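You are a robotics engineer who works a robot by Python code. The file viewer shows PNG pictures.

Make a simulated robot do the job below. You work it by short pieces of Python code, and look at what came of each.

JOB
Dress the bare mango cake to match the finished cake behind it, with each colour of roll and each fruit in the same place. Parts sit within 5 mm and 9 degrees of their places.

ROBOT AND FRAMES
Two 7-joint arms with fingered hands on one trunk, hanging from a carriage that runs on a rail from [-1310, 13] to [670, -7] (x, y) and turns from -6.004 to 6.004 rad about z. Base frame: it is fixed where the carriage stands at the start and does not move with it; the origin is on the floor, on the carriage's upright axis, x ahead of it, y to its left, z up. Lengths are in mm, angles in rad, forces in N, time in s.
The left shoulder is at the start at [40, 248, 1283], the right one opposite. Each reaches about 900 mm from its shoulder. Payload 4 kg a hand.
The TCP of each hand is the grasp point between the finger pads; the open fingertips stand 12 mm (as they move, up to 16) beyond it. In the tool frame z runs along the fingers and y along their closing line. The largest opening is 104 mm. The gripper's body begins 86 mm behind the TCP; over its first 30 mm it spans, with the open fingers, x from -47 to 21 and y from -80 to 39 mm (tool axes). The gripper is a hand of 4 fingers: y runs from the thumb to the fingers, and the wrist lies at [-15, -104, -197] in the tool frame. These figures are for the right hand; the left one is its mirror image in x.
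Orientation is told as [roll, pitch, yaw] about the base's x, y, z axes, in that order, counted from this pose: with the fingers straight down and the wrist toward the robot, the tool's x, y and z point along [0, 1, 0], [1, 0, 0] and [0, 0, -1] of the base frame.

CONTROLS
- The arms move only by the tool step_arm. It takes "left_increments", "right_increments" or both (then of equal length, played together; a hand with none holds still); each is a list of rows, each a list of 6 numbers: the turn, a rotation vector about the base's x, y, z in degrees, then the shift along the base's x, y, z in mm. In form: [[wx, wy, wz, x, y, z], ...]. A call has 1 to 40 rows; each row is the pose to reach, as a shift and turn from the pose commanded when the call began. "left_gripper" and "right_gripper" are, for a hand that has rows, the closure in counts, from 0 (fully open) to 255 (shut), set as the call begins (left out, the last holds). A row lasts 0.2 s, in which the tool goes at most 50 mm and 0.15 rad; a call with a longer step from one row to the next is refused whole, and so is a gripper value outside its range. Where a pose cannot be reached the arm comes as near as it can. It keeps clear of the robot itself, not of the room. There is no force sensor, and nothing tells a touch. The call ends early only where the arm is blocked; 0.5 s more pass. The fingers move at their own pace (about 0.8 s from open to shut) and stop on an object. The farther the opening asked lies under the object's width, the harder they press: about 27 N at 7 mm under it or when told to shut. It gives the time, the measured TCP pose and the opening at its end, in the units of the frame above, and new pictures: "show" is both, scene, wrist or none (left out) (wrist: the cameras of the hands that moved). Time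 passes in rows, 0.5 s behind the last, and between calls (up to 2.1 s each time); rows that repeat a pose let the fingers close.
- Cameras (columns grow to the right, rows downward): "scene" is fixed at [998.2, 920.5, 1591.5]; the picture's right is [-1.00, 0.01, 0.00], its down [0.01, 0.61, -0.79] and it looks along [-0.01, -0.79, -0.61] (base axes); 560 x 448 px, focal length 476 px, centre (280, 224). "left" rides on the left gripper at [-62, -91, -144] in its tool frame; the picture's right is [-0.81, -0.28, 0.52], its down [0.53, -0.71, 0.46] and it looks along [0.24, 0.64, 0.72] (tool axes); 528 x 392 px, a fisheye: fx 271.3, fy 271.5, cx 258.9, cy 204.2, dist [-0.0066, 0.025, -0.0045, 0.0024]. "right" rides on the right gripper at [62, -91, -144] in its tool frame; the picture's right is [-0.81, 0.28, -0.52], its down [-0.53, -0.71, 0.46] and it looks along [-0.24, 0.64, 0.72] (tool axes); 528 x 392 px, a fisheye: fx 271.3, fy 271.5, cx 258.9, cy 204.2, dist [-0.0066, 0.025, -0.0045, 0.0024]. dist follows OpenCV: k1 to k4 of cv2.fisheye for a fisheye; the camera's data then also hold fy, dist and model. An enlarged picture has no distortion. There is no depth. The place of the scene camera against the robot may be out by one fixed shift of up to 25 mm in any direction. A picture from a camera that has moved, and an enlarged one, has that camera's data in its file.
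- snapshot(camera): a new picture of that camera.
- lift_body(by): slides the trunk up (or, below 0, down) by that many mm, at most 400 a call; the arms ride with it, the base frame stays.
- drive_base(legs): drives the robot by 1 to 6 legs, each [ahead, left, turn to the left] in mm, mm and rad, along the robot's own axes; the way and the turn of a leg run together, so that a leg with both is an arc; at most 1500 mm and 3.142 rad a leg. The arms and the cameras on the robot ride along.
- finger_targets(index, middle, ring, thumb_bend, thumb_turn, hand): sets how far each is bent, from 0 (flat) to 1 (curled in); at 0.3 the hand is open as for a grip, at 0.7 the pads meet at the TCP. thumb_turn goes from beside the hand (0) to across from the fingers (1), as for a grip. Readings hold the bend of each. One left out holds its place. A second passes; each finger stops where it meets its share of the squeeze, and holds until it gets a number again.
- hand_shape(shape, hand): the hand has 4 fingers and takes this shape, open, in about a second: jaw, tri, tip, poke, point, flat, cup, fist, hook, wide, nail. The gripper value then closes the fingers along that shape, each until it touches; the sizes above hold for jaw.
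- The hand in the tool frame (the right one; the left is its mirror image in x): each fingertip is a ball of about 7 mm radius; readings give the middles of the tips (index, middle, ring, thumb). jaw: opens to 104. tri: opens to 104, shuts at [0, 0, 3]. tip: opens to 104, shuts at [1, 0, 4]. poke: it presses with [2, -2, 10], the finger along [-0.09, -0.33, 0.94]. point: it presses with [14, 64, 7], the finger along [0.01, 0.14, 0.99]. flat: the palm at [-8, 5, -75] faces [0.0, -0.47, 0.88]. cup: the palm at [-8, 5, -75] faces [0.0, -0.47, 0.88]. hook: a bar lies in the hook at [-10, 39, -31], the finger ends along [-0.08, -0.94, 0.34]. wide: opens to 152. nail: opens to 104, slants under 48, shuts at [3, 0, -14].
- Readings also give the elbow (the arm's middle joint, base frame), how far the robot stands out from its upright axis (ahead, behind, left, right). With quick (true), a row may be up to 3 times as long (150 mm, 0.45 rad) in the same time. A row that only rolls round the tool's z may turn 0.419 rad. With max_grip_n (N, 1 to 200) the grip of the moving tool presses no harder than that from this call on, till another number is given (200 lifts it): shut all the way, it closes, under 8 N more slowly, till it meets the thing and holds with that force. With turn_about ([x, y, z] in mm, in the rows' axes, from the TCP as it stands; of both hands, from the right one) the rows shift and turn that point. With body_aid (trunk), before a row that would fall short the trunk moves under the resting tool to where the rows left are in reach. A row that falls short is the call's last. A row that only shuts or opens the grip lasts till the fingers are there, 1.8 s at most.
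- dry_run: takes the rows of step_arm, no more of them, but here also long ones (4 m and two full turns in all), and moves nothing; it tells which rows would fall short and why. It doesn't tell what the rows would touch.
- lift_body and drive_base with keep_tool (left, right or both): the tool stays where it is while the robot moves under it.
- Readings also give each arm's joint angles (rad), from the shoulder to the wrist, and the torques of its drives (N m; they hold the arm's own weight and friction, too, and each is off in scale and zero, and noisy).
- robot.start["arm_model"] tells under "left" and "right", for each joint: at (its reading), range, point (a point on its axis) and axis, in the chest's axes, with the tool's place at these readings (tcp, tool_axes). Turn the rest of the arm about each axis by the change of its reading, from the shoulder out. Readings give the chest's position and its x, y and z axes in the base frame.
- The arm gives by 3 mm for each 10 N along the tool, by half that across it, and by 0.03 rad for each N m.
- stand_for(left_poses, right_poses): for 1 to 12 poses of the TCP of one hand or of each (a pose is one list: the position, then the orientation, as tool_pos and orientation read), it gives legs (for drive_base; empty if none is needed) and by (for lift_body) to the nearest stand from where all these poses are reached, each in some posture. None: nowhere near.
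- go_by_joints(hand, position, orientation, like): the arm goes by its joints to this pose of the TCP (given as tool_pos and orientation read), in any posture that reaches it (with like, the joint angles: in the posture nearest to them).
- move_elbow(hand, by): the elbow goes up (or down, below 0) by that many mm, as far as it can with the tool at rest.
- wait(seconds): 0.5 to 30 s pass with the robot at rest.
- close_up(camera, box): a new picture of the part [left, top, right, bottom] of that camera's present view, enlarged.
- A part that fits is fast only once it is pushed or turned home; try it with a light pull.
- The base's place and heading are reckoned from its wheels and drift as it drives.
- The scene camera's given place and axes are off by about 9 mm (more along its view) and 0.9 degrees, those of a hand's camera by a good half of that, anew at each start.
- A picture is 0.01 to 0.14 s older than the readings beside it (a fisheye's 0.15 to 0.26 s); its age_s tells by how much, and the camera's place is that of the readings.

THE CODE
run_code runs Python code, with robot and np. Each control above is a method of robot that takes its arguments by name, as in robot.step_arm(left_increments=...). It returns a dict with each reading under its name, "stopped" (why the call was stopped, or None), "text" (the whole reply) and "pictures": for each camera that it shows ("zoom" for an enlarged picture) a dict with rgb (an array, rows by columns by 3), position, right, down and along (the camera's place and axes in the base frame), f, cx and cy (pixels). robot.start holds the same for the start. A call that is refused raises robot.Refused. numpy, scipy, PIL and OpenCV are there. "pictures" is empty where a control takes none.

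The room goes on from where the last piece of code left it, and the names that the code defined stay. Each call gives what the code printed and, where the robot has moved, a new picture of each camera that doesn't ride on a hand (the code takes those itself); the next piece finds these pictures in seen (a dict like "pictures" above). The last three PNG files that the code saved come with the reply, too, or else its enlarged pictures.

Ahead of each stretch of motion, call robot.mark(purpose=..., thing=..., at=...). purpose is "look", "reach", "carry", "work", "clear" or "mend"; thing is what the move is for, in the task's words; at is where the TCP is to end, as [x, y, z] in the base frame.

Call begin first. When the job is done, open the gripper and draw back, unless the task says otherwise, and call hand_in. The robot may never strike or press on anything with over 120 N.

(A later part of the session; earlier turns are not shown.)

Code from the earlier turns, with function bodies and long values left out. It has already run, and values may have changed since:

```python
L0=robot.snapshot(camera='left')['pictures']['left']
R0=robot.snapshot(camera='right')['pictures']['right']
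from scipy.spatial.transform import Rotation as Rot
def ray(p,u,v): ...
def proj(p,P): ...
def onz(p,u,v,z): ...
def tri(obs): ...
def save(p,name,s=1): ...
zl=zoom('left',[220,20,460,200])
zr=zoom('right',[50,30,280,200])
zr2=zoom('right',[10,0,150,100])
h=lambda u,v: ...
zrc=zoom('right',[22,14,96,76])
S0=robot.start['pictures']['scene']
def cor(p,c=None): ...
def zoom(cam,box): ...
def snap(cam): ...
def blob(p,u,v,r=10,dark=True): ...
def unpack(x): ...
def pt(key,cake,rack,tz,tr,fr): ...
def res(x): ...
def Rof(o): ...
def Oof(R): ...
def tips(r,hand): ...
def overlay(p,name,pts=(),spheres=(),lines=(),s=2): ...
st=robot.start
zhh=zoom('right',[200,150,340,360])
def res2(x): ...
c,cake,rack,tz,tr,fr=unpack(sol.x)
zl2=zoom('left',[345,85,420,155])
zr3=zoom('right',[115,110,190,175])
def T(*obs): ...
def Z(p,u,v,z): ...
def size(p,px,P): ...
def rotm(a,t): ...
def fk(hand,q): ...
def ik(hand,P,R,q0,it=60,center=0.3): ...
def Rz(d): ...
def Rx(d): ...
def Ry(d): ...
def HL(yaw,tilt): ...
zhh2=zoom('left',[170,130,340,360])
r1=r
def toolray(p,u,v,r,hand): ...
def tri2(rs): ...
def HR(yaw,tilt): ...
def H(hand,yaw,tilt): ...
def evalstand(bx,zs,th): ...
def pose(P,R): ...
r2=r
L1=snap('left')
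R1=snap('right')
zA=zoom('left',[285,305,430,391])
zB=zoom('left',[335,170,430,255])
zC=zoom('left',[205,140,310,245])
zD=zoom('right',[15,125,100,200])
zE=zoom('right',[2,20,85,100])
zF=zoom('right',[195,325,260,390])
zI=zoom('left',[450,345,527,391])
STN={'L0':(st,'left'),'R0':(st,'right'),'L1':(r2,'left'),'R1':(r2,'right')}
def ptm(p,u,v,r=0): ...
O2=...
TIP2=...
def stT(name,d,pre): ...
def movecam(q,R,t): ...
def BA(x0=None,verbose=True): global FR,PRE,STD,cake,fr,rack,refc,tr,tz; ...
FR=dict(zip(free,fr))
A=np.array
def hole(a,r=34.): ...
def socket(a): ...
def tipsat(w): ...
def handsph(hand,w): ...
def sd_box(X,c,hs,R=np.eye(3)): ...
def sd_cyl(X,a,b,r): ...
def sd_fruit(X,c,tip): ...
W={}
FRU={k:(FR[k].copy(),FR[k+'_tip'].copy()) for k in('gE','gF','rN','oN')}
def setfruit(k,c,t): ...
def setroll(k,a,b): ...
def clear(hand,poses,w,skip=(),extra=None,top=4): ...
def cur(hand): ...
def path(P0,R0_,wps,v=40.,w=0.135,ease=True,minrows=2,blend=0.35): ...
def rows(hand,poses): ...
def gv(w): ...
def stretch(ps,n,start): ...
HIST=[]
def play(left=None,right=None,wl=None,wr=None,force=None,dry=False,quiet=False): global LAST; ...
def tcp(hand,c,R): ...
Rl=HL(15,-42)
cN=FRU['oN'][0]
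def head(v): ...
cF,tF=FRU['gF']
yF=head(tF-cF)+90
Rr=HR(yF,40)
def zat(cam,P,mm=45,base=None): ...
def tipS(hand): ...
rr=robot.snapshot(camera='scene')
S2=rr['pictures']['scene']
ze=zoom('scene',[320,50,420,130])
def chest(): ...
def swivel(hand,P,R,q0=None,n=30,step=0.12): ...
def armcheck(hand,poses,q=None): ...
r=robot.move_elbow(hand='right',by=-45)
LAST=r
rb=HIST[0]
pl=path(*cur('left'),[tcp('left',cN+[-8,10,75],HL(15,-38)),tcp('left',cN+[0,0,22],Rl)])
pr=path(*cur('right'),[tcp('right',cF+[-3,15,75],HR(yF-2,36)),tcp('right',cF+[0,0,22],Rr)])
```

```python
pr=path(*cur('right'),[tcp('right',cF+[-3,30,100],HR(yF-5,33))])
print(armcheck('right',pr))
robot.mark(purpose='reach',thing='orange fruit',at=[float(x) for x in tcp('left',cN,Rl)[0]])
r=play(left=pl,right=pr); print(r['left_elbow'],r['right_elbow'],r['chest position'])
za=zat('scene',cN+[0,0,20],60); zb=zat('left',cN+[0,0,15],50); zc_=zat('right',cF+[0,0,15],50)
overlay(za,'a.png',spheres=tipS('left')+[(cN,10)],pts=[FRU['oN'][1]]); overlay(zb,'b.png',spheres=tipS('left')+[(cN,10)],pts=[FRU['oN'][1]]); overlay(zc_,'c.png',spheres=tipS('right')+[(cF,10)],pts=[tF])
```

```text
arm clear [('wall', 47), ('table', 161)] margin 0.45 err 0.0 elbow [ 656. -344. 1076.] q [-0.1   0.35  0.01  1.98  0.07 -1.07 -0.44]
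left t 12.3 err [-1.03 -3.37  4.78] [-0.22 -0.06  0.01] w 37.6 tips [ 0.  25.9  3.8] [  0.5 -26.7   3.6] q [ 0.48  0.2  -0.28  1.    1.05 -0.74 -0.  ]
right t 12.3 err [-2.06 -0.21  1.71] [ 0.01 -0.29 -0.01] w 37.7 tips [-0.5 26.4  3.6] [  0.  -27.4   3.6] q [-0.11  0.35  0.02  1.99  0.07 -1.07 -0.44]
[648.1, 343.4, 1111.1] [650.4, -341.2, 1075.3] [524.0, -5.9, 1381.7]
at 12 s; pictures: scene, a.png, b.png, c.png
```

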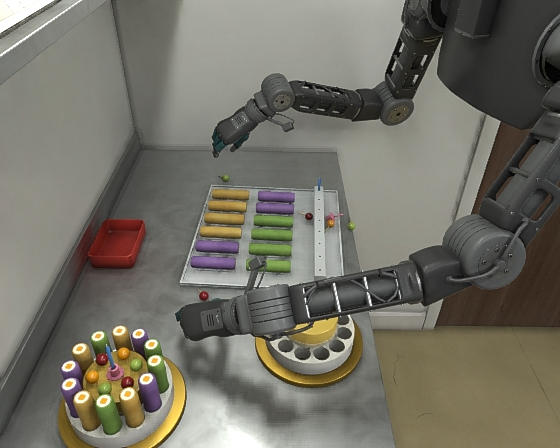

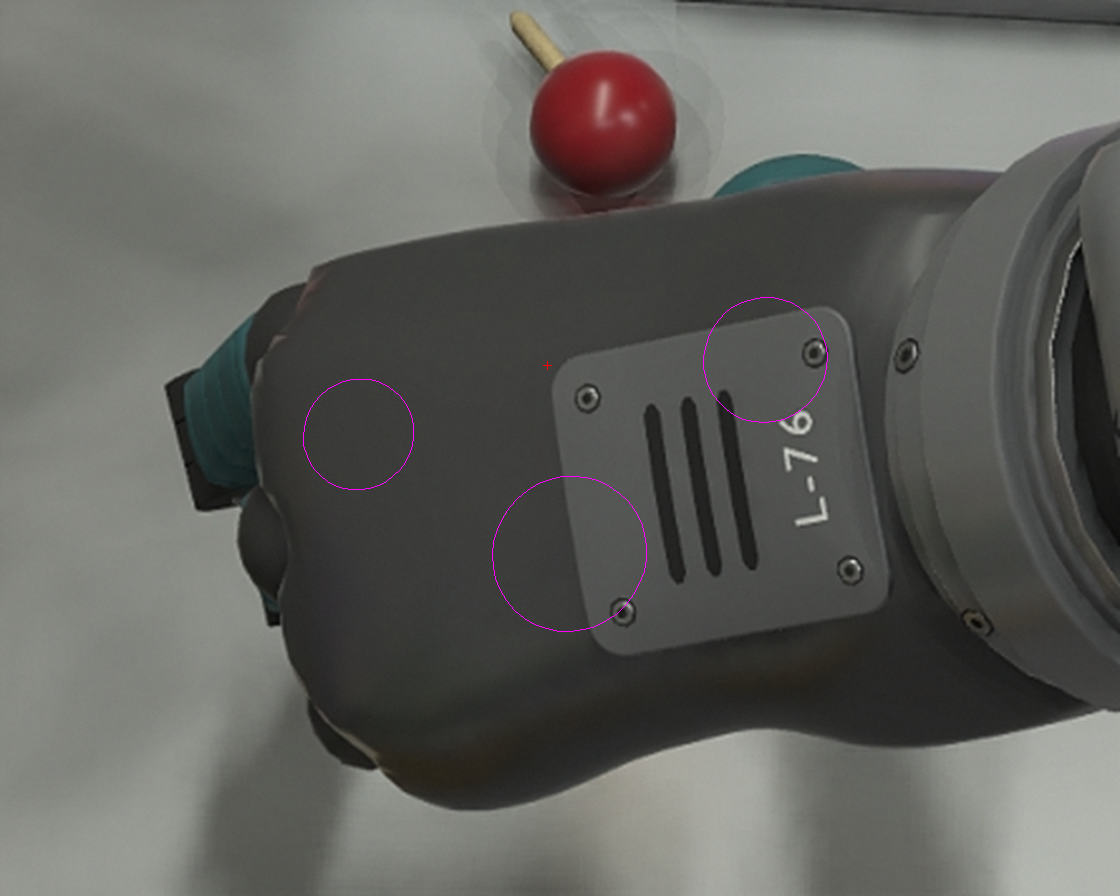

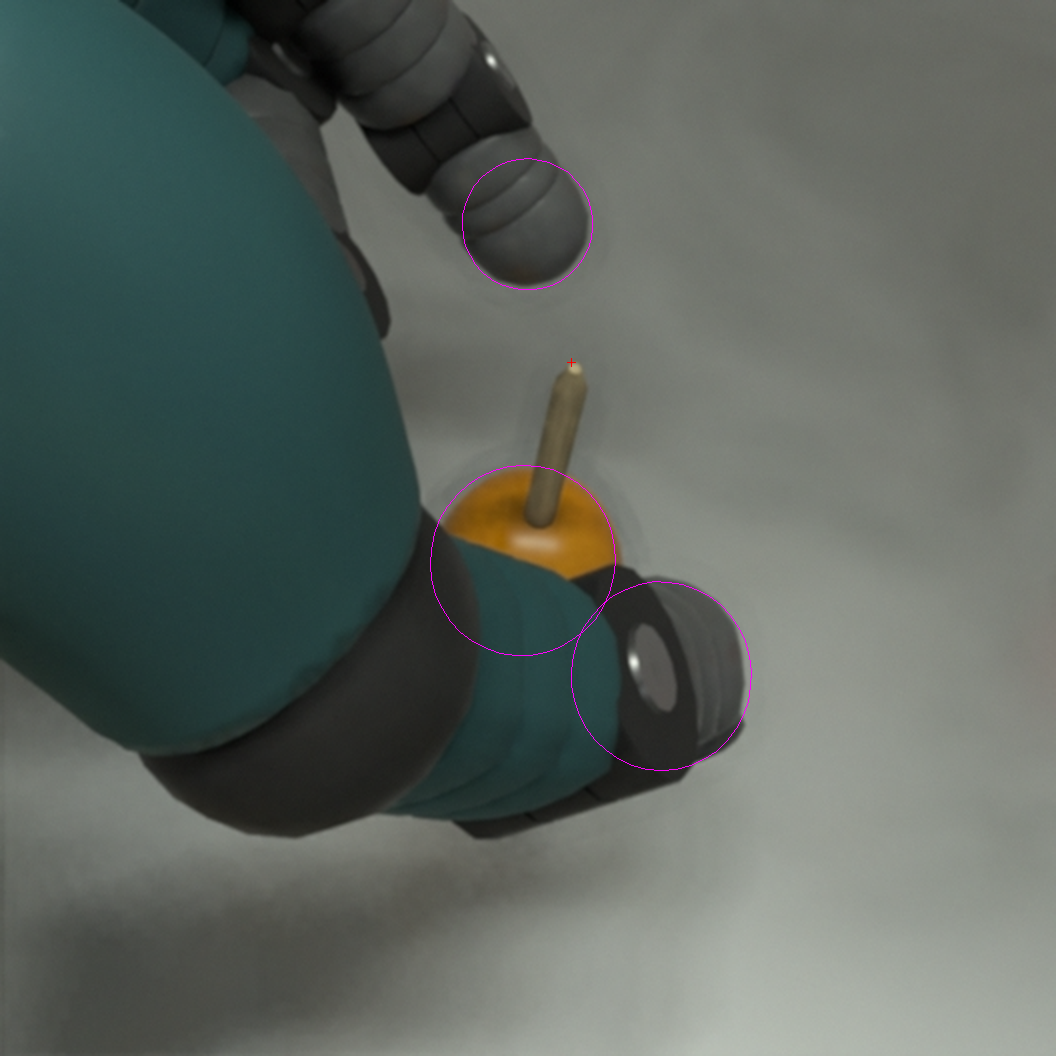

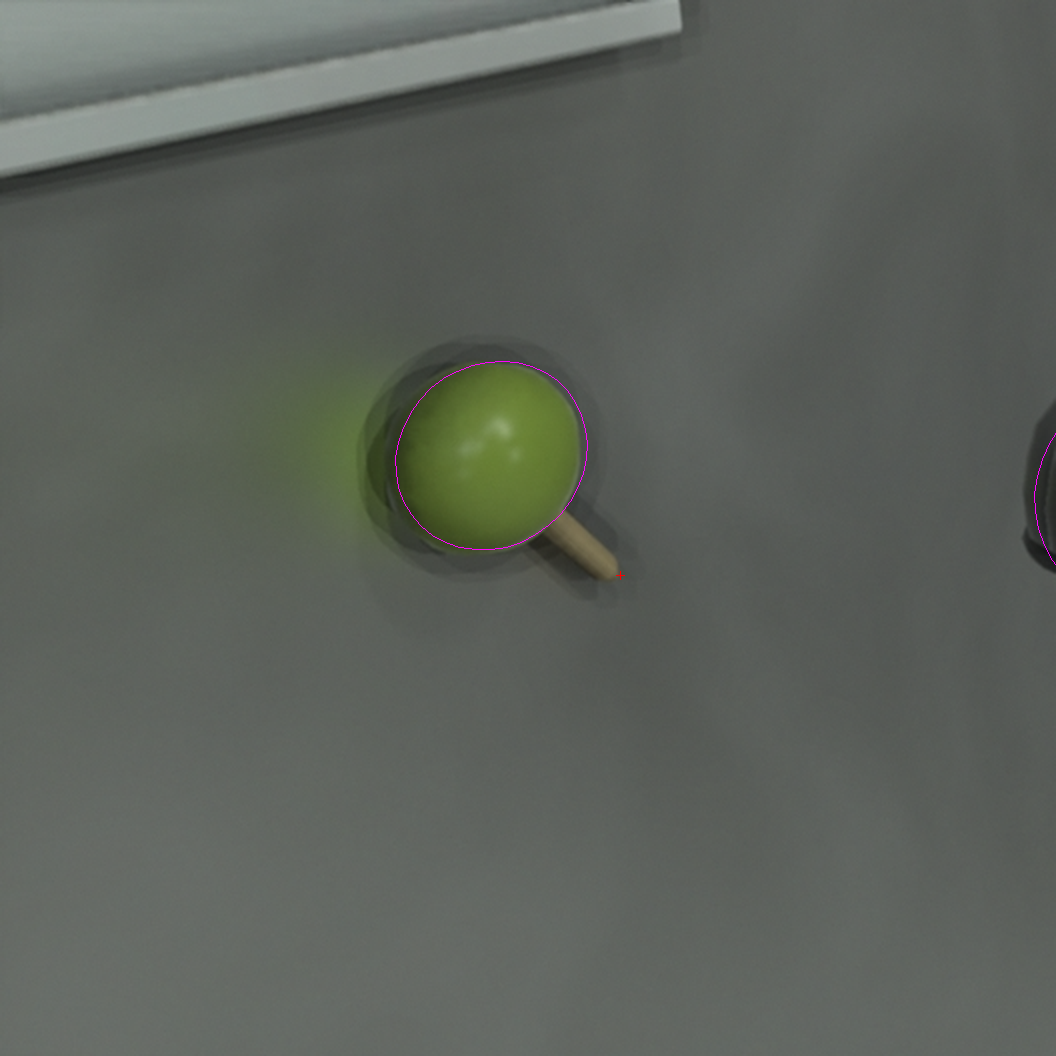

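```python
CT={}
for hand,p in(('left',L0),('right',R0)):
    R=Rof(st[hand+'_orientation']); M=A([p['right'],p['down'],p['along']]).T
    CT[hand]=(R.T@(p['position']-A(st[hand+'_tool_pos'])),R.T@M)
print(CT)
def tool_from(p):
    t,Mt=CT[p['cam']]; M=A([p['right'],p['down'],p['along']]).T; U,_,Vt=np.linalg.svd(M@np.linalg.inv(Mt)); R=U@Vt
    return p['position']-R@t,R
for hand,p in(('left',zb),('right',zc_),('left',snap('left')),('right',snap('right'))):
    P,R=tool_from(p); print(hand,P,cur(hand)[0],np.degrees(Rot.from_matrix(R@cur(hand)[1].T).as_rotvec()))
print(pl[-1][0],pr[-1][0])
print(robot.dry_run(left_increments=[[0,0,0,0,0,0]],right_increments=[[0,0,0,0,0,0]])['text'],tips(LAST,'left'),tips(LAST,'right'))
```

```text
{'left': (array([ -61.7 ,  -90.82, -141.98]), array([[-0.81,  0.53,  0.24],
       [-0.28, -0.71,  0.64],
       [ 0.52,  0.45,  0.73]])), 'right': (array([  62.42,  -90.67, -144.41]), array([[-0.81, -0.53, -0.24],
       [ 0.28, -0.71,  0.65],
       [-0.52,  0.46,  0.72]]))}
left [1125.43  291.14  900.84] [1125.8  290.3  899.9] [0.04 0.08 0.09]
right [1116.98 -230.03  975.  ] [1117.1 -229.8  976.1] [-0.01  0.06  0.02]
left [1125.43  291.14  900.84] [1125.8  290.3  899.9] [0.04 0.08 0.09]
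right [1116.98 -230.03  975.  ] [1117.1 -229.8  976.1] [-0.01  0.06  0.02]
[1126.83  293.67  895.12] [1119.16 -229.59  974.39]
every row is in reach
left fingertips at the last pose, as now bent (base frame): [[1152.0, 298.0, 893.0], [1113.0, 330.0, 925.0], [1105.0, 346.0, 920.0], [1101.0, 285.0, 894.0]]
right fingertips at the last pose, as now bent (base frame): [[1141.0, -214.0, 971.0], [1104.0, -218.0, 1019.0], [1107.0, -226.0, 1034.0], [1099.0, -247.0, 972.0]] [[1151.48  294.54  897.09]
 [1111.4   325.85  929.64]
 [1104.56  341.71  924.66]
 [1100.54  281.41  896.9 ]] [[1139.28 -215.27  973.47]
 [1102.5  -217.77 1019.55]
 [1105.26 -226.67 1035.85]
 [1096.86 -248.35  972.98]]
at 12 s; pictures: scene
```

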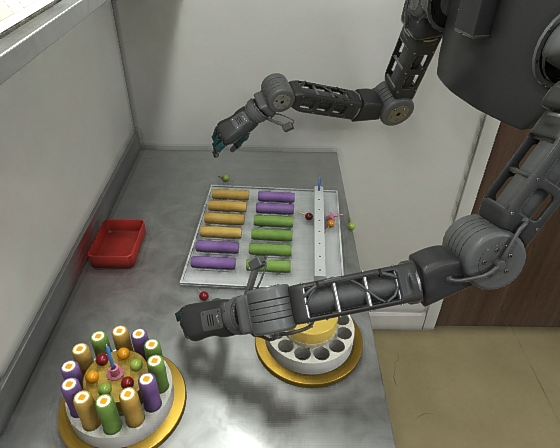

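```python
for hand,lst in(('left',[(L0,st),(zhh2,r1),(L1,r2),(zb,LAST)]),('right',[(R0,st),(R1,r2),(zc_,LAST)])):
    for p,r in lst:
        R=Rof(r[hand+'_orientation']); M=A([p['right'],p['down'],p['along']]).T
        Pk,Rk,_,_=fk(hand,r[hand+'_joint angles']); Ax=A(r['chest axes']); Pk=Ax.T@Pk+A(r['chest position'])
        print(hand,R.T@(p['position']-A(r[hand+'_tool_pos'])),np.degrees(Rot.from_matrix((R.T@M)@CT[hand][1].T).as_rotvec()),'fk-read',Pk-A(r[hand+'_tool_pos']))
print(LAST['text'])
```

```text
left [ -61.7   -90.82 -141.98] [0. 0. 0.] fk-read [ 0.55 -1.02 -0.39]
left [ -61.7   -90.82 -141.98] [ 0. -0. -0.] fk-read [ 0.55 -1.02 -0.39]
left [ -62.58  -91.42 -144.61] [-0.11  0.05 -0.1 ] fk-read [-0.23 -0.05  0.35]
left [ -61.98  -90.86 -143.21] [-0.01  0.06 -0.11] fk-read [ 1.17  0.41 -1.88]
right [  62.42  -90.67 -144.41] [-0. -0.  0.] fk-read [0.64 0.1  1.68]
right [  61.8   -90.12 -144.19] [0.1  0.09 0.11] fk-read [ 0.12 -0.2   0.49]
right [  62.79  -90.88 -143.51] [ 0.03  0.03 -0.04] fk-read [ 0.39 -0.88 -1.57]
t: 12.3
left_tool_pos: [1125.8, 290.3, 899.9]
left_orientation: [-0.737, 0.0, 0.262]
left_width: 37.6
left_shape: tip
left_bend: [0.55, 0.93, 0.95, 0.55, 1.0]
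left_fingertips: [[0.0, 25.9, 3.8], [8.2, -4.7, -47.6], [24.2, -7.2, -55.4], [0.5, -26.7, 3.6]]
left_joint angles: [0.476, 0.201, -0.278, 1.005, 1.051, -0.745, -0.003]
left_joint torques: [14.08, 2.92, 2.94, 7.97, 0.3, 0.29, 0.03]
left_elbow: [648.1, 343.4, 1111.1]
right_tool_pos: [1117.1, -229.8, 976.1]
right_orientation: [-0.579, -0.004, 0.67]
right_width: 37.7
right_shape: tip
right_bend: [0.54, 0.93, 0.95, 0.56, 1.0]
right_fingertips: [[-0.5, 26.4, 3.6], [-8.3, -3.8, -46.5], [-24.5, -7.1, -55.4], [0.0, -27.4, 3.6]]
right_joint angles: [-0.113, 0.346, 0.019, 1.991, 0.065, -1.068, -0.442]
right_joint torques: [6.92, 4.34, 3.5, 8.52, 0.1, 0.73, -0.25]
right_elbow: [650.4, -341.2, 1075.3]
left joints allow a turn about the tool's z of: [0.698, -1.571]
right joints allow a turn about the tool's z of: [0.698, -3.84]
trunk travel left (down, up): [-505.0, 258.0]
robot x, y, heading: [523.5, -7.1, 0.267]
stands out: [710.0, 94.0, 370.0, 424.0]
chest position: [524.0, -5.9, 1381.7]
chest axes: [[0.9652, 0.2617, 0.0], [-0.2617, 0.9652, 0.0001], [0.0, -0.0001, 1.0]]
at 12 s; pictures: none, as the robot has not moved
```

```python
CMD={'left':pl[-1],'right':pr[-1]}
def rows(hand,poses):
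    P0,R0_=CMD[hand]
    return [[float(x) for x in np.r_[np.degrees(Rot.from_matrix(R@R0_.T).as_rotvec()),P-P0]] for P,R in poses]
def play(left=None,right=None,wl=None,wr=None,force=None,dry=False,quiet=False):
    global LAST
    if left and right:
        n=max(len(left),len(right)); left=stretch(left,n,CMD['left']); right=stretch(right,n,CMD['right'])
    kw={}
    if left: kw['left_increments']=rows('left',left)
    if right: kw['right_increments']=rows('right',right)
    if dry: return robot.dry_run(**kw)
    if wl is not None: kw['left_gripper']=gv(wl)
    if wr is not None: kw['right_gripper']=gv(wr)
    if force: kw['max_grip_n']=force
    r=robot.step_arm(**kw); LAST=r; HIST.append(r)
    for hand,ps in(('left',left),('right',right)):
        if ps:
            P,R=cur(hand); ft=A(r[hand+'_fingertips']); CMD[hand]=ps[-1]
            if not quiet: print(hand,'t',r['t'],'err',P-ps[-1][0],np.degrees(Rot.from_matrix(R@ps[-1][1].T).as_rotvec()),'w',r[hand+'_width'],'tips',ft[0],ft[3],'q',A(r[hand+'_joint angles']),'elbow',A(r[hand+'_elbow']).round())
    if r['stopped']:
        print('STOPPED',r['stopped'],r['text'])
        for hand,ps in(('left',left),('right',right)):
            if ps: CMD[hand]=cur(hand)
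        raise RuntimeError('stopped')
    return r
def P_(hand,wps,**k): return path(*CMD[hand],wps,**k)
g=tcp('left',cN+[0,0,0.8],Rl)
r=play(left=P_('left',[g],v=10))
zb=zat('left',cN+[0,0,10],40); overlay(zb,'b.png',spheres=tipS('left')+[(cN,10)],pts=[FRU['oN'][1]]); print(tool_from(zb)[0]-g[0])
```

```text
left t 13.5 err [-0.33 -1.57  2.68] [-0.25  0.05  0.01] w 37.6 tips [ 0.  25.9  3.8] [  0.5 -26.7   3.6] q [ 0.49  0.18 -0.27  0.91  1.1  -0.71 -0.11] elbow [ 655.  338. 1114.]
[-1.94  0.15  4.06]
at 14 s; pictures: scene, b.png
```

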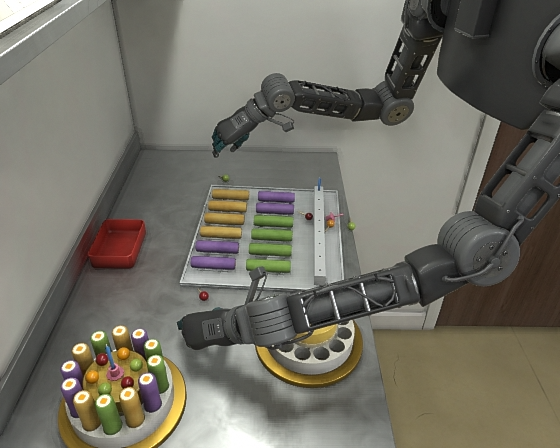

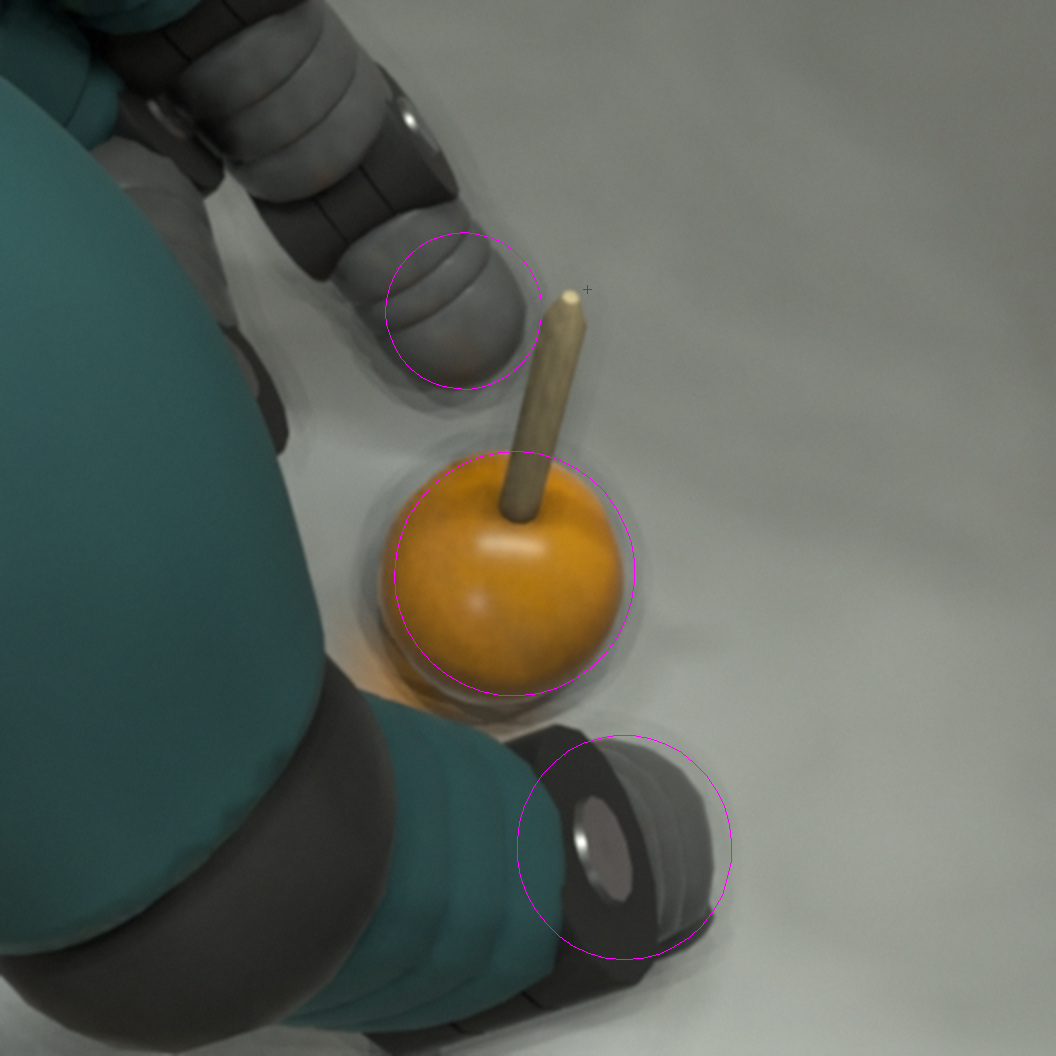

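```python
r=robot.wait(seconds=1.0); LAST=r
for hand in('left','right'):
    P,R=cur(hand); print(hand,P-CMD[hand][0],np.degrees(Rot.from_matrix(R@CMD[hand][1].T).as_rotvec()),r[hand+'_joint angles'])
print(r['chest position'],r['t'])
zb=zat('left',cN+[0,0,10],40); overlay(zb,'b.png',spheres=tipS('left')+[(cN,10)],pts=[FRU['oN'][1]]); print(tool_from(zb)[0]-g[0])
```

```text
left [-0.43 -1.47  2.78] [-0.08  0.1  -0.05] [0.494, 0.178, -0.267, 0.906, 1.103, -0.71, -0.106]
right [-2.06 -0.61  1.61] [ 0.01 -0.29 -0.01] [-0.113, 0.346, 0.019, 1.991, 0.066, -1.068, -0.442]
[524.0, -5.9, 1381.7] 14.5
[-2.01  0.19  4.11]
at 15 s; pictures: scene, b.png
```

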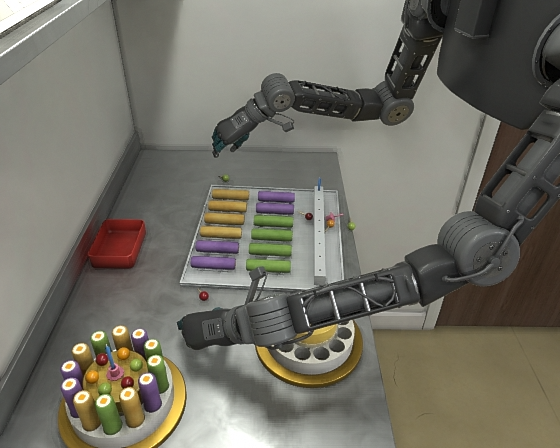

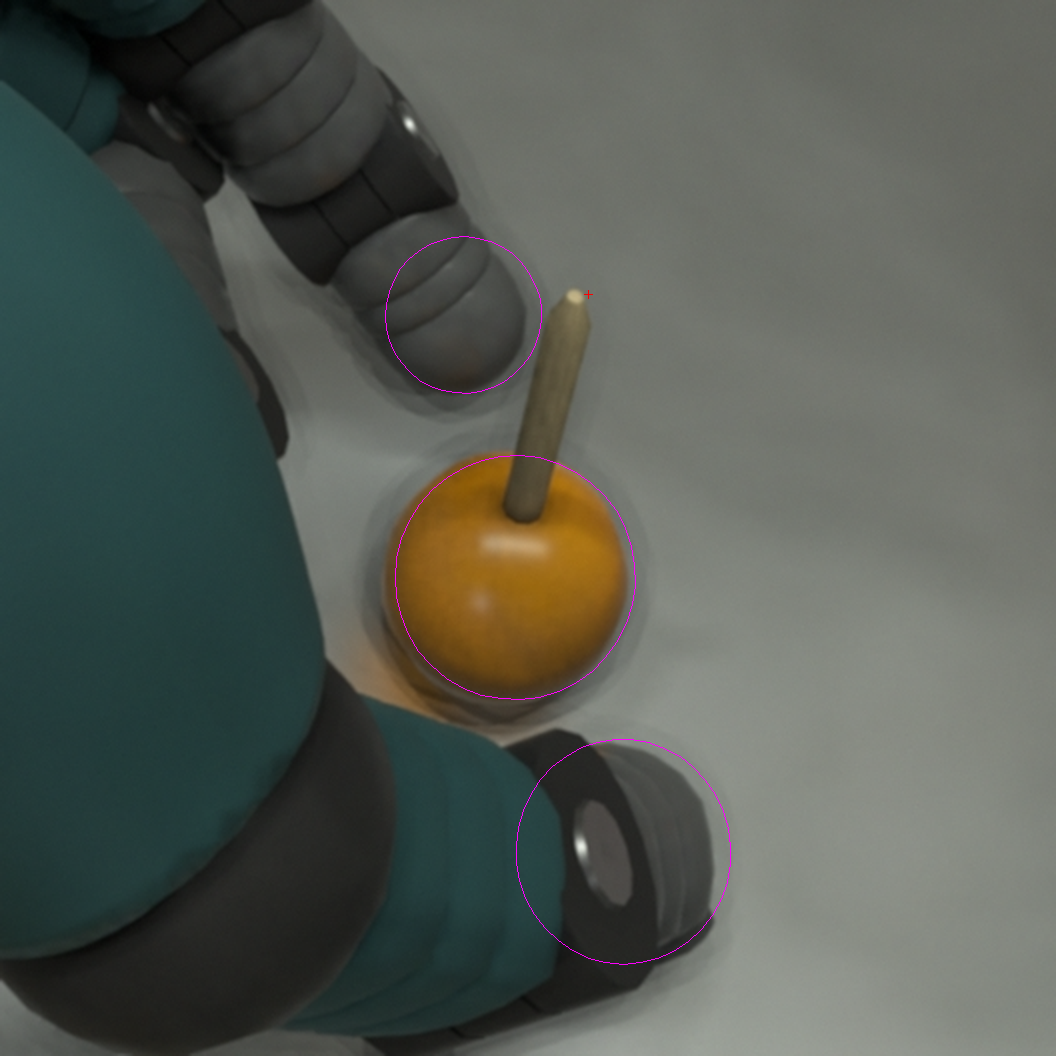

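```python
Ms=[]
for hand,lst in(('left',[(L0,st),(L1,r2),(zb,LAST)]),('right',[(R0,st),(R1,r2),(zc_,LAST)])):
    for p,r in lst:
        M=Rof(r[hand+'_orientation']).T@A([p['right'],p['down'],p['along']]).T
        if hand=='left': M=np.diag([-1,1,1.])@M@np.diag([-1,1,1.])
        Ms.append(M)
Mr=Rot.from_matrix(Ms).mean().as_matrix(); print(Mr.T)
CT={'right':(A([62.2,-90.9,-143.8]),Mr),'left':(A([-62.2,-90.9,-143.8]),np.diag([-1,1,1.])@Mr@np.diag([-1,1,1.]))}
def fused(p,r):
    hand=p['cam']; R1_=Rof(r[hand+'_orientation']); P1=A(r[hand+'_tool_pos'])
    raw=p.get('raw',p); _,R2=tool_from(raw); R=Rot.from_matrix([R1_,R2]).mean().as_matrix()
    P2=raw['position']-R@CT[hand][0]
    return 0.6*P1+0.4*P2,R
def refit(p,r):
    if 'raw' not in p: p['raw']={k:p[k] for k in('position','right','down','along','cam')}
    P,R=fused(p,r); t,Mt=CT[p['cam']]; p['position']=P+R@t; p['right'],p['down'],p['along']=(R@Mt).T; p['tool']=(P,R); return p
def zoom(cam,box):
    z=robot.close_up(camera=cam,box=[int(round(b)) for b in box])['pictures']['zoom']; z['cam']=cam
    return z if cam=='scene' else refit(z,LAST)
def snap(cam):
    z=robot.snapshot(camera=cam)['pictures'][cam]; z['cam']=cam
    return z if cam=='scene' else refit(z,LAST)
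for z in(zl,zl2,L0,zhh2,zr,zr2,zrc,R0,zr3,zhh): refit(z,st)
for z in(zA,zB,zC,zI,L1,zD,zE,zF,R1): refit(z,r2)
FUS={'L0':L0['tool'],'R0':R0['tool'],'L1':L1['tool'],'R1':R1['tool']}
for i,t in enumerate(TIP2):
    r_,hand=STN[t[2]]; loc=Rof(r_[hand+'_orientation']).T@(t[1]-A(r_[hand+'_tool_pos']))
    TIP2[i]=(t[0],FUS[t[2]][0]+FUS[t[2]][1]@loc)+t[2:]
zb=zat('left',cN+[0,0,10],40); zb['st']='L2'; STN['L2']=(LAST,'left'); zL2=zb
zR2=zat('right',cF+[0,0,15],50); zR2['st']='R2'; STN['R2']=(LAST,'right')
def tipW(hand,pose=None):
    P,R=pose or snap(hand)['tool']; return P+A(LAST[hand+'_fingertips'])@R.T
t=tipW('left',zb['tool']); overlay(zb,'b.png',spheres=[(t[0],7),(t[3],8),(cN,10)],pts=[FRU['oN'][1]]); overlay(zR2,'c.png',spheres=[(cF,10)],pts=[tF])
```

```text
[[-0.81  0.28 -0.52]
 [-0.53 -0.71  0.46]
 [-0.24  0.64  0.72]]
at 15 s; pictures: b.png, c.png
```

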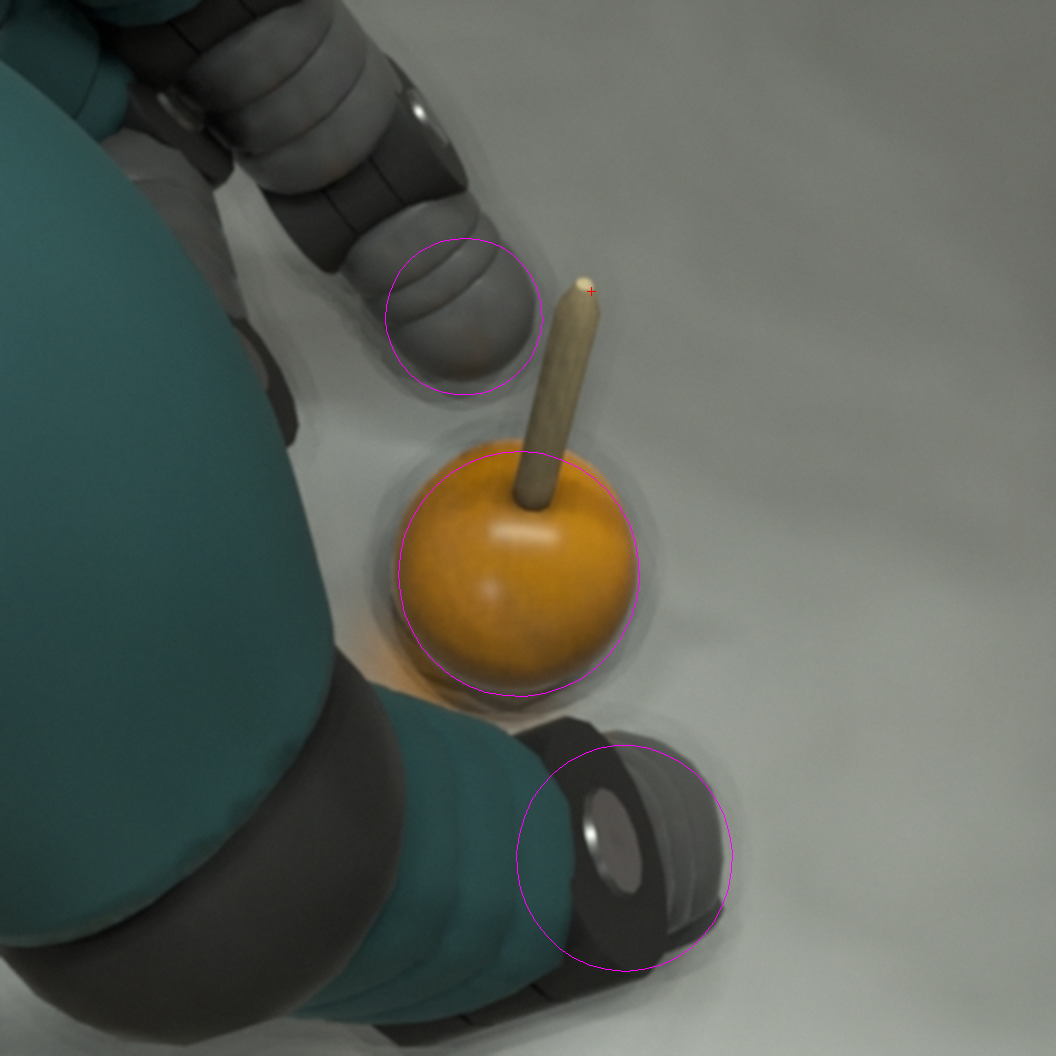

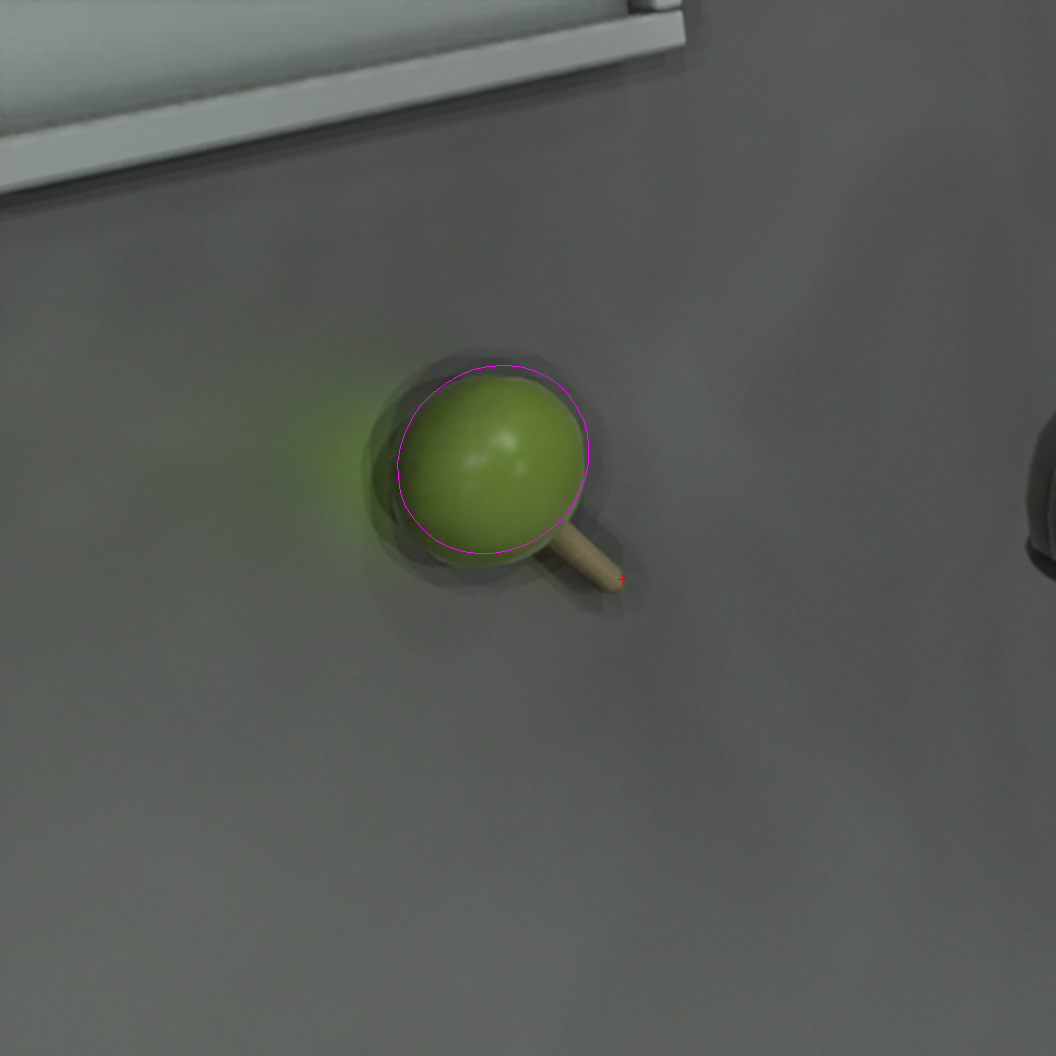

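```python
O2+=[(('free','oN'),zL2,*h(515,562),1.5),(('free','oN_tip'),zL2,*h(584,283),1.5),(('free','gF'),zR2,*h(488,470),1.5),(('free','gF_tip'),zR2,*h(618,589),2),(('tray','t4'),zR2,*h(686,44),1.5)]
TIP2+=[(zL2,t[0],'L2',*h(459,306),3.),(zL2,t[3],'L2',*h(615,838),5.)]
BA()
for k in('oN','oN_tip','gF','gF_tip','rN','rN_tip','gE'): print(k,FR[k])
CK=cake[:3].copy(); CYAW=cake[3]
for k in('gE','gF','rN','oN'): setfruit(k,FR[k],FR[k+'_tip'])
def now(hand): return snap(hand)['tool']
def tgt(hand,P,R,pose=None):
    # command that brings the measured pose to (P,R), given the present steady offset
    Pm,Rm=pose or now(hand); Pc,Rc=CMD[hand]
    return A(P,float)+(Pc-Pm), (Rc@Rm.T)@R
cN=FRU['oN'][0]; Pn,Rn=now('left'); print('ball in tool',Rn.T@(cN-Pn))
g=tcp('left',cN+[0,0,0.8],Rl); print(g[0]-Pn)
```

```text
rms 0.5134234473932703
scene [ 0.76  0.62 -0.73] [  8.19  -4.01 -12.78] sd [0.05 0.07 0.06] [1.19 0.84 1.38]
left [ 0.23  0.07 -0.32] [ 5.39  3.86 -3.08] sd [0.09 0.09 0.09] [0.47 0.46 0.46]
right [ 0.04 -0.01 -0.44] [ 1.66  1.37 -3.4 ] sd [0.09 0.1  0.09] [0.64 0.65 0.71]
cake [915.47 323.32 941.41   0.    33.92  65.94 903.58] 0.17755159918598096 sd [0.46 0.53 0.49]
rack [882.33 157.42 895.73  -0.07  45.98] -3.960728773246722 ref [1238.84  459.55  972.21   -0.  ] -0.24565162199384108 pre [ 0.46 -0.35] 0.03569840552809432
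L0 [0.03 0.09 0.02] [ 0.16 -0.13 -0.13]
R0 [-0.   -0.04  0.04] [-0.14  0.12  0.08]
L1 [-0.01 -0.13 -0.01] [0.21 0.17 0.22]
R1 [-0.02  0.04 -0.01] [-0.1  -0.12 -0.1 ]
L2 [ 0.  0. -0.] [-0.21 -0.14 -0.12]
R2 [ 0.   -0.    0.01] [0.08 0.1  0.04]
big ('tray', 't2') scene None [-0.23  3.16]
big ('ring', 255) left L1 [-2.84 -0.55]
tips [ 0.78  0.96  0.52  0.03 -0.3   0.02 -0.22 -0.03 -0.22  0.99  0.04  0.15 -0.64 -1.3   0.69 -0.71 -0.99  0.9  -0.06 -0.27  0.31  0.34 -0.74 -0.94  0.82 -1.34
 -0.86  0.42  0.4  -0.77  0.26 -0.85 -0.54  0.6  -0.29  0.36 -0.04  0.28  0.2   0.65]
oN [1126.84  290.77  870.08]
oN_tip [1126.75  290.75  905.86]
gF [1123.39 -262.61  870.6 ]
gF_tip [1147.88 -288.45  860.65]
rN [1131.45  212.41  870.41]
rN_tip [1148.28  182.    861.09]
gE [784.31 -36.8  869.49]
ball in tool [2.93 0.6  6.02]
[ 0.88  0.94 -2.81]
at 15 s; pictures: none, as the robot has not moved
```

```python
TZ=860.2
r=play(left=P_('left',[tgt('left',*g)],v=10)); Pn,Rn=now('left'); print('ball in tool',Rn.T@(cN-Pn))
r=play(left=[CMD['left']],wl=0,force=10); print(r['left_bend'])
zb=zat('left',cN+[0,0,10],40); t=tipW('left',zb['tool']); overlay(zb,'b.png',spheres=[(t[0],7),(t[3],8),(cN,10)],pts=[FRU['oN'][1]])
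```

```text
left t 15.4 err [-0.61 -0.31  1.69] [-0.31 -0.04  0.05] w 37.6 tips [ 0.  25.9  3.8] [  0.5 -26.7   3.6] q [ 0.5   0.17 -0.26  0.88  1.12 -0.71 -0.13] elbow [ 659.  336. 1118.]
ball in tool [-0.36 -1.14  4.33]
left t 17.1 err [-0.81 -0.41  1.29] [-0.12  0.13  0.05] w 15.0 tips [-0.6 13.8  4.6] [ -0.2 -15.3   2.8] q [ 0.5   0.17 -0.26  0.88  1.12 -0.71 -0.13] elbow [ 659.  336. 1118.]
[0.64, 0.96, 0.98, 0.64, 1.0]
at 17 s; pictures: scene, b.png
```

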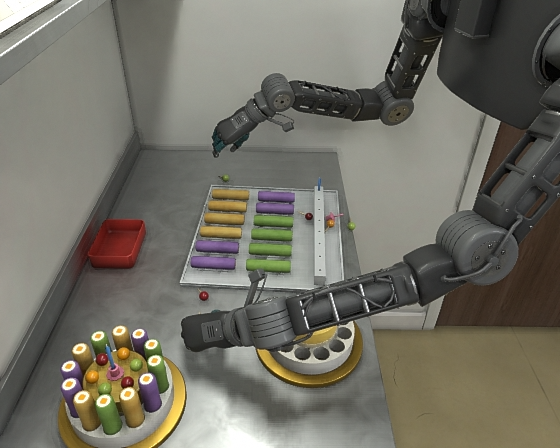

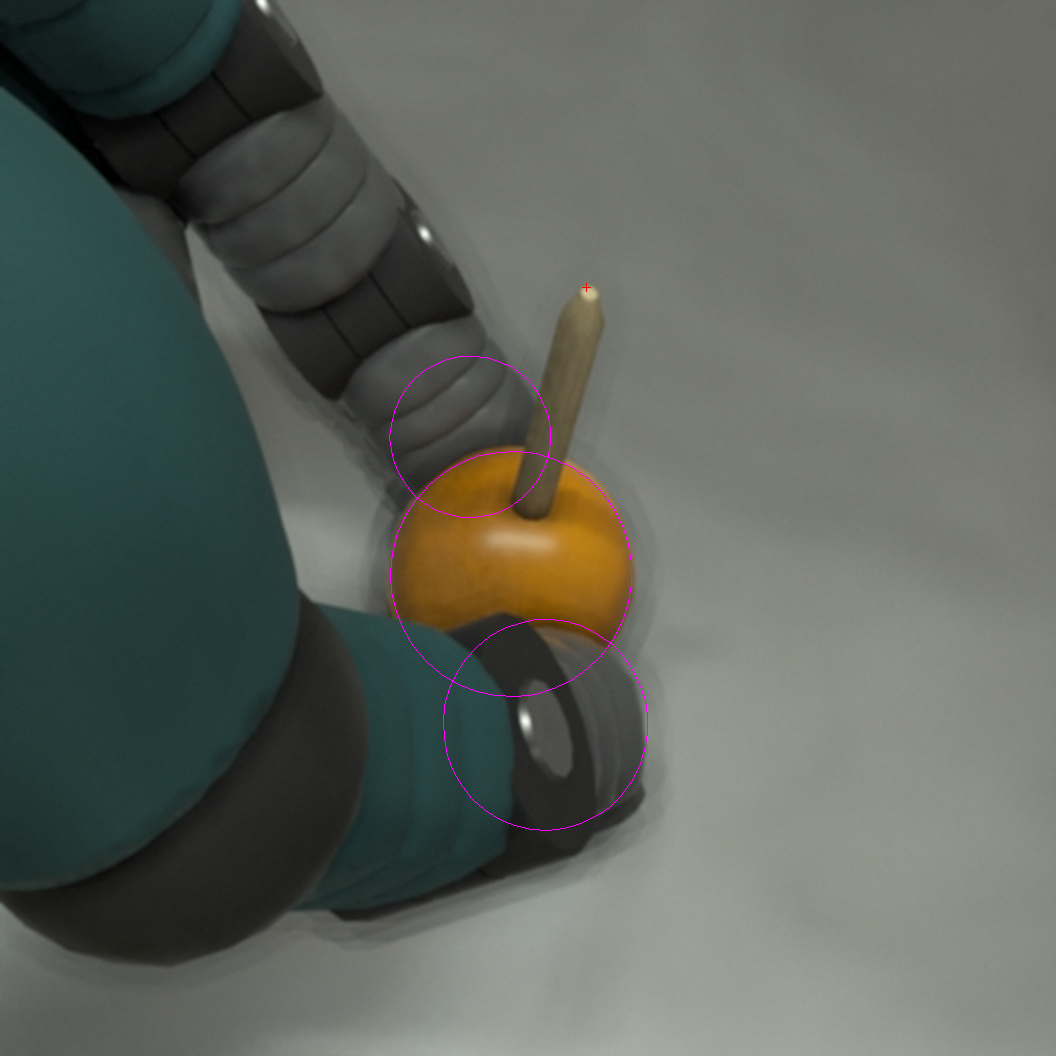

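```python
Pn,Rn=now('left'); bl_=Rn.T@(cN-Pn); dl_=Rn.T@A([0,0,1.]); print(bl_,dl_)
def hold(c,R,loc): return A(c,float)-R@loc,R
c2=A([1104,278,TZ+10]); R2=HL(2,47)
print('pick dir',R2@dl_)
pl=P_('left',[hold(cN+[-4,-2,16],HL(13,-30),bl_),hold(c2+[3,2,20],HL(4,35),bl_),hold(c2+[0,0,8],R2,bl_)])
print(len(pl),clear('left',pl,18,skip=['oN']),armcheck('left',pl))
rg=[hold(c2+[0,0,2],HL(2,t),bl_) for t in np.linspace(47,-42,8)]; print(clear('left',rg,34,skip=['oN']),armcheck('left',rg,armcheck.q))
d=play(left=pl,dry=True); print(d['text'][:30])
robot.mark(purpose='work',thing='orange fruit: turn it onto its side',at=[float(x) for x in hold(c2,R2,bl_)[0]])
r=play(left=pl)
Pn,Rn=now('left'); cb=Pn+Rn@bl_; print(cb)
za=zat('scene',cb,45); zb=zat('left',cb,45)
for z,n in((za,'a.png'),(zb,'b.png')): overlay(z,n,spheres=[(cb,10)],pts=[cb+36*Rn@dl_])
```

```text
[-0.71 -0.84  4.08] [-0.67 -0.   -0.74]
pick dir [ 0.03 -1.    0.02]
14 [(4.9, 'table', 'row0', 's1'), (23.0, 'f0', 'row13', 's72'), (25.4, 'rN', 'row13', 's5'), (33.3, 'f1', 'row13', 's72')] arm clear [('cake', 42), ('table', 106)] margin 0.43 err 0.0 elbow [ 700.  283. 1129.] q [ 0.63  0.03 -1.    0.96 -0.48 -1.22  0.55]
[(2.5, 'table', 'row3', 's0'), (17.3, 'f0', 'row0', 's72'), (20.4, 'rN', 'row0', 's5'), (28.5, 'f1', 'row0', 's72')] arm clear [('cake', 47), ('table', 96)] margin 0.42 err 0.0 elbow [ 668.  360. 1129.] q [ 0.57  0.24 -0.41  0.82  1.37 -0.83 -0.35]
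every row is in reach
left fin
left t 20.4 err [0.58 0.47 2.2 ] [-0.06 -0.35 -0.05] w 14.8 tips [-0.6 13.8  4.6] [ -0.2 -15.3   2.8] q [ 0.64  0.03 -1.01  0.96 -0.48 -1.22  0.56] elbow [ 701.  282. 1129.]
[1104.47  278.44  880.06]
at 20 s; pictures: scene, a.png, b.png
```

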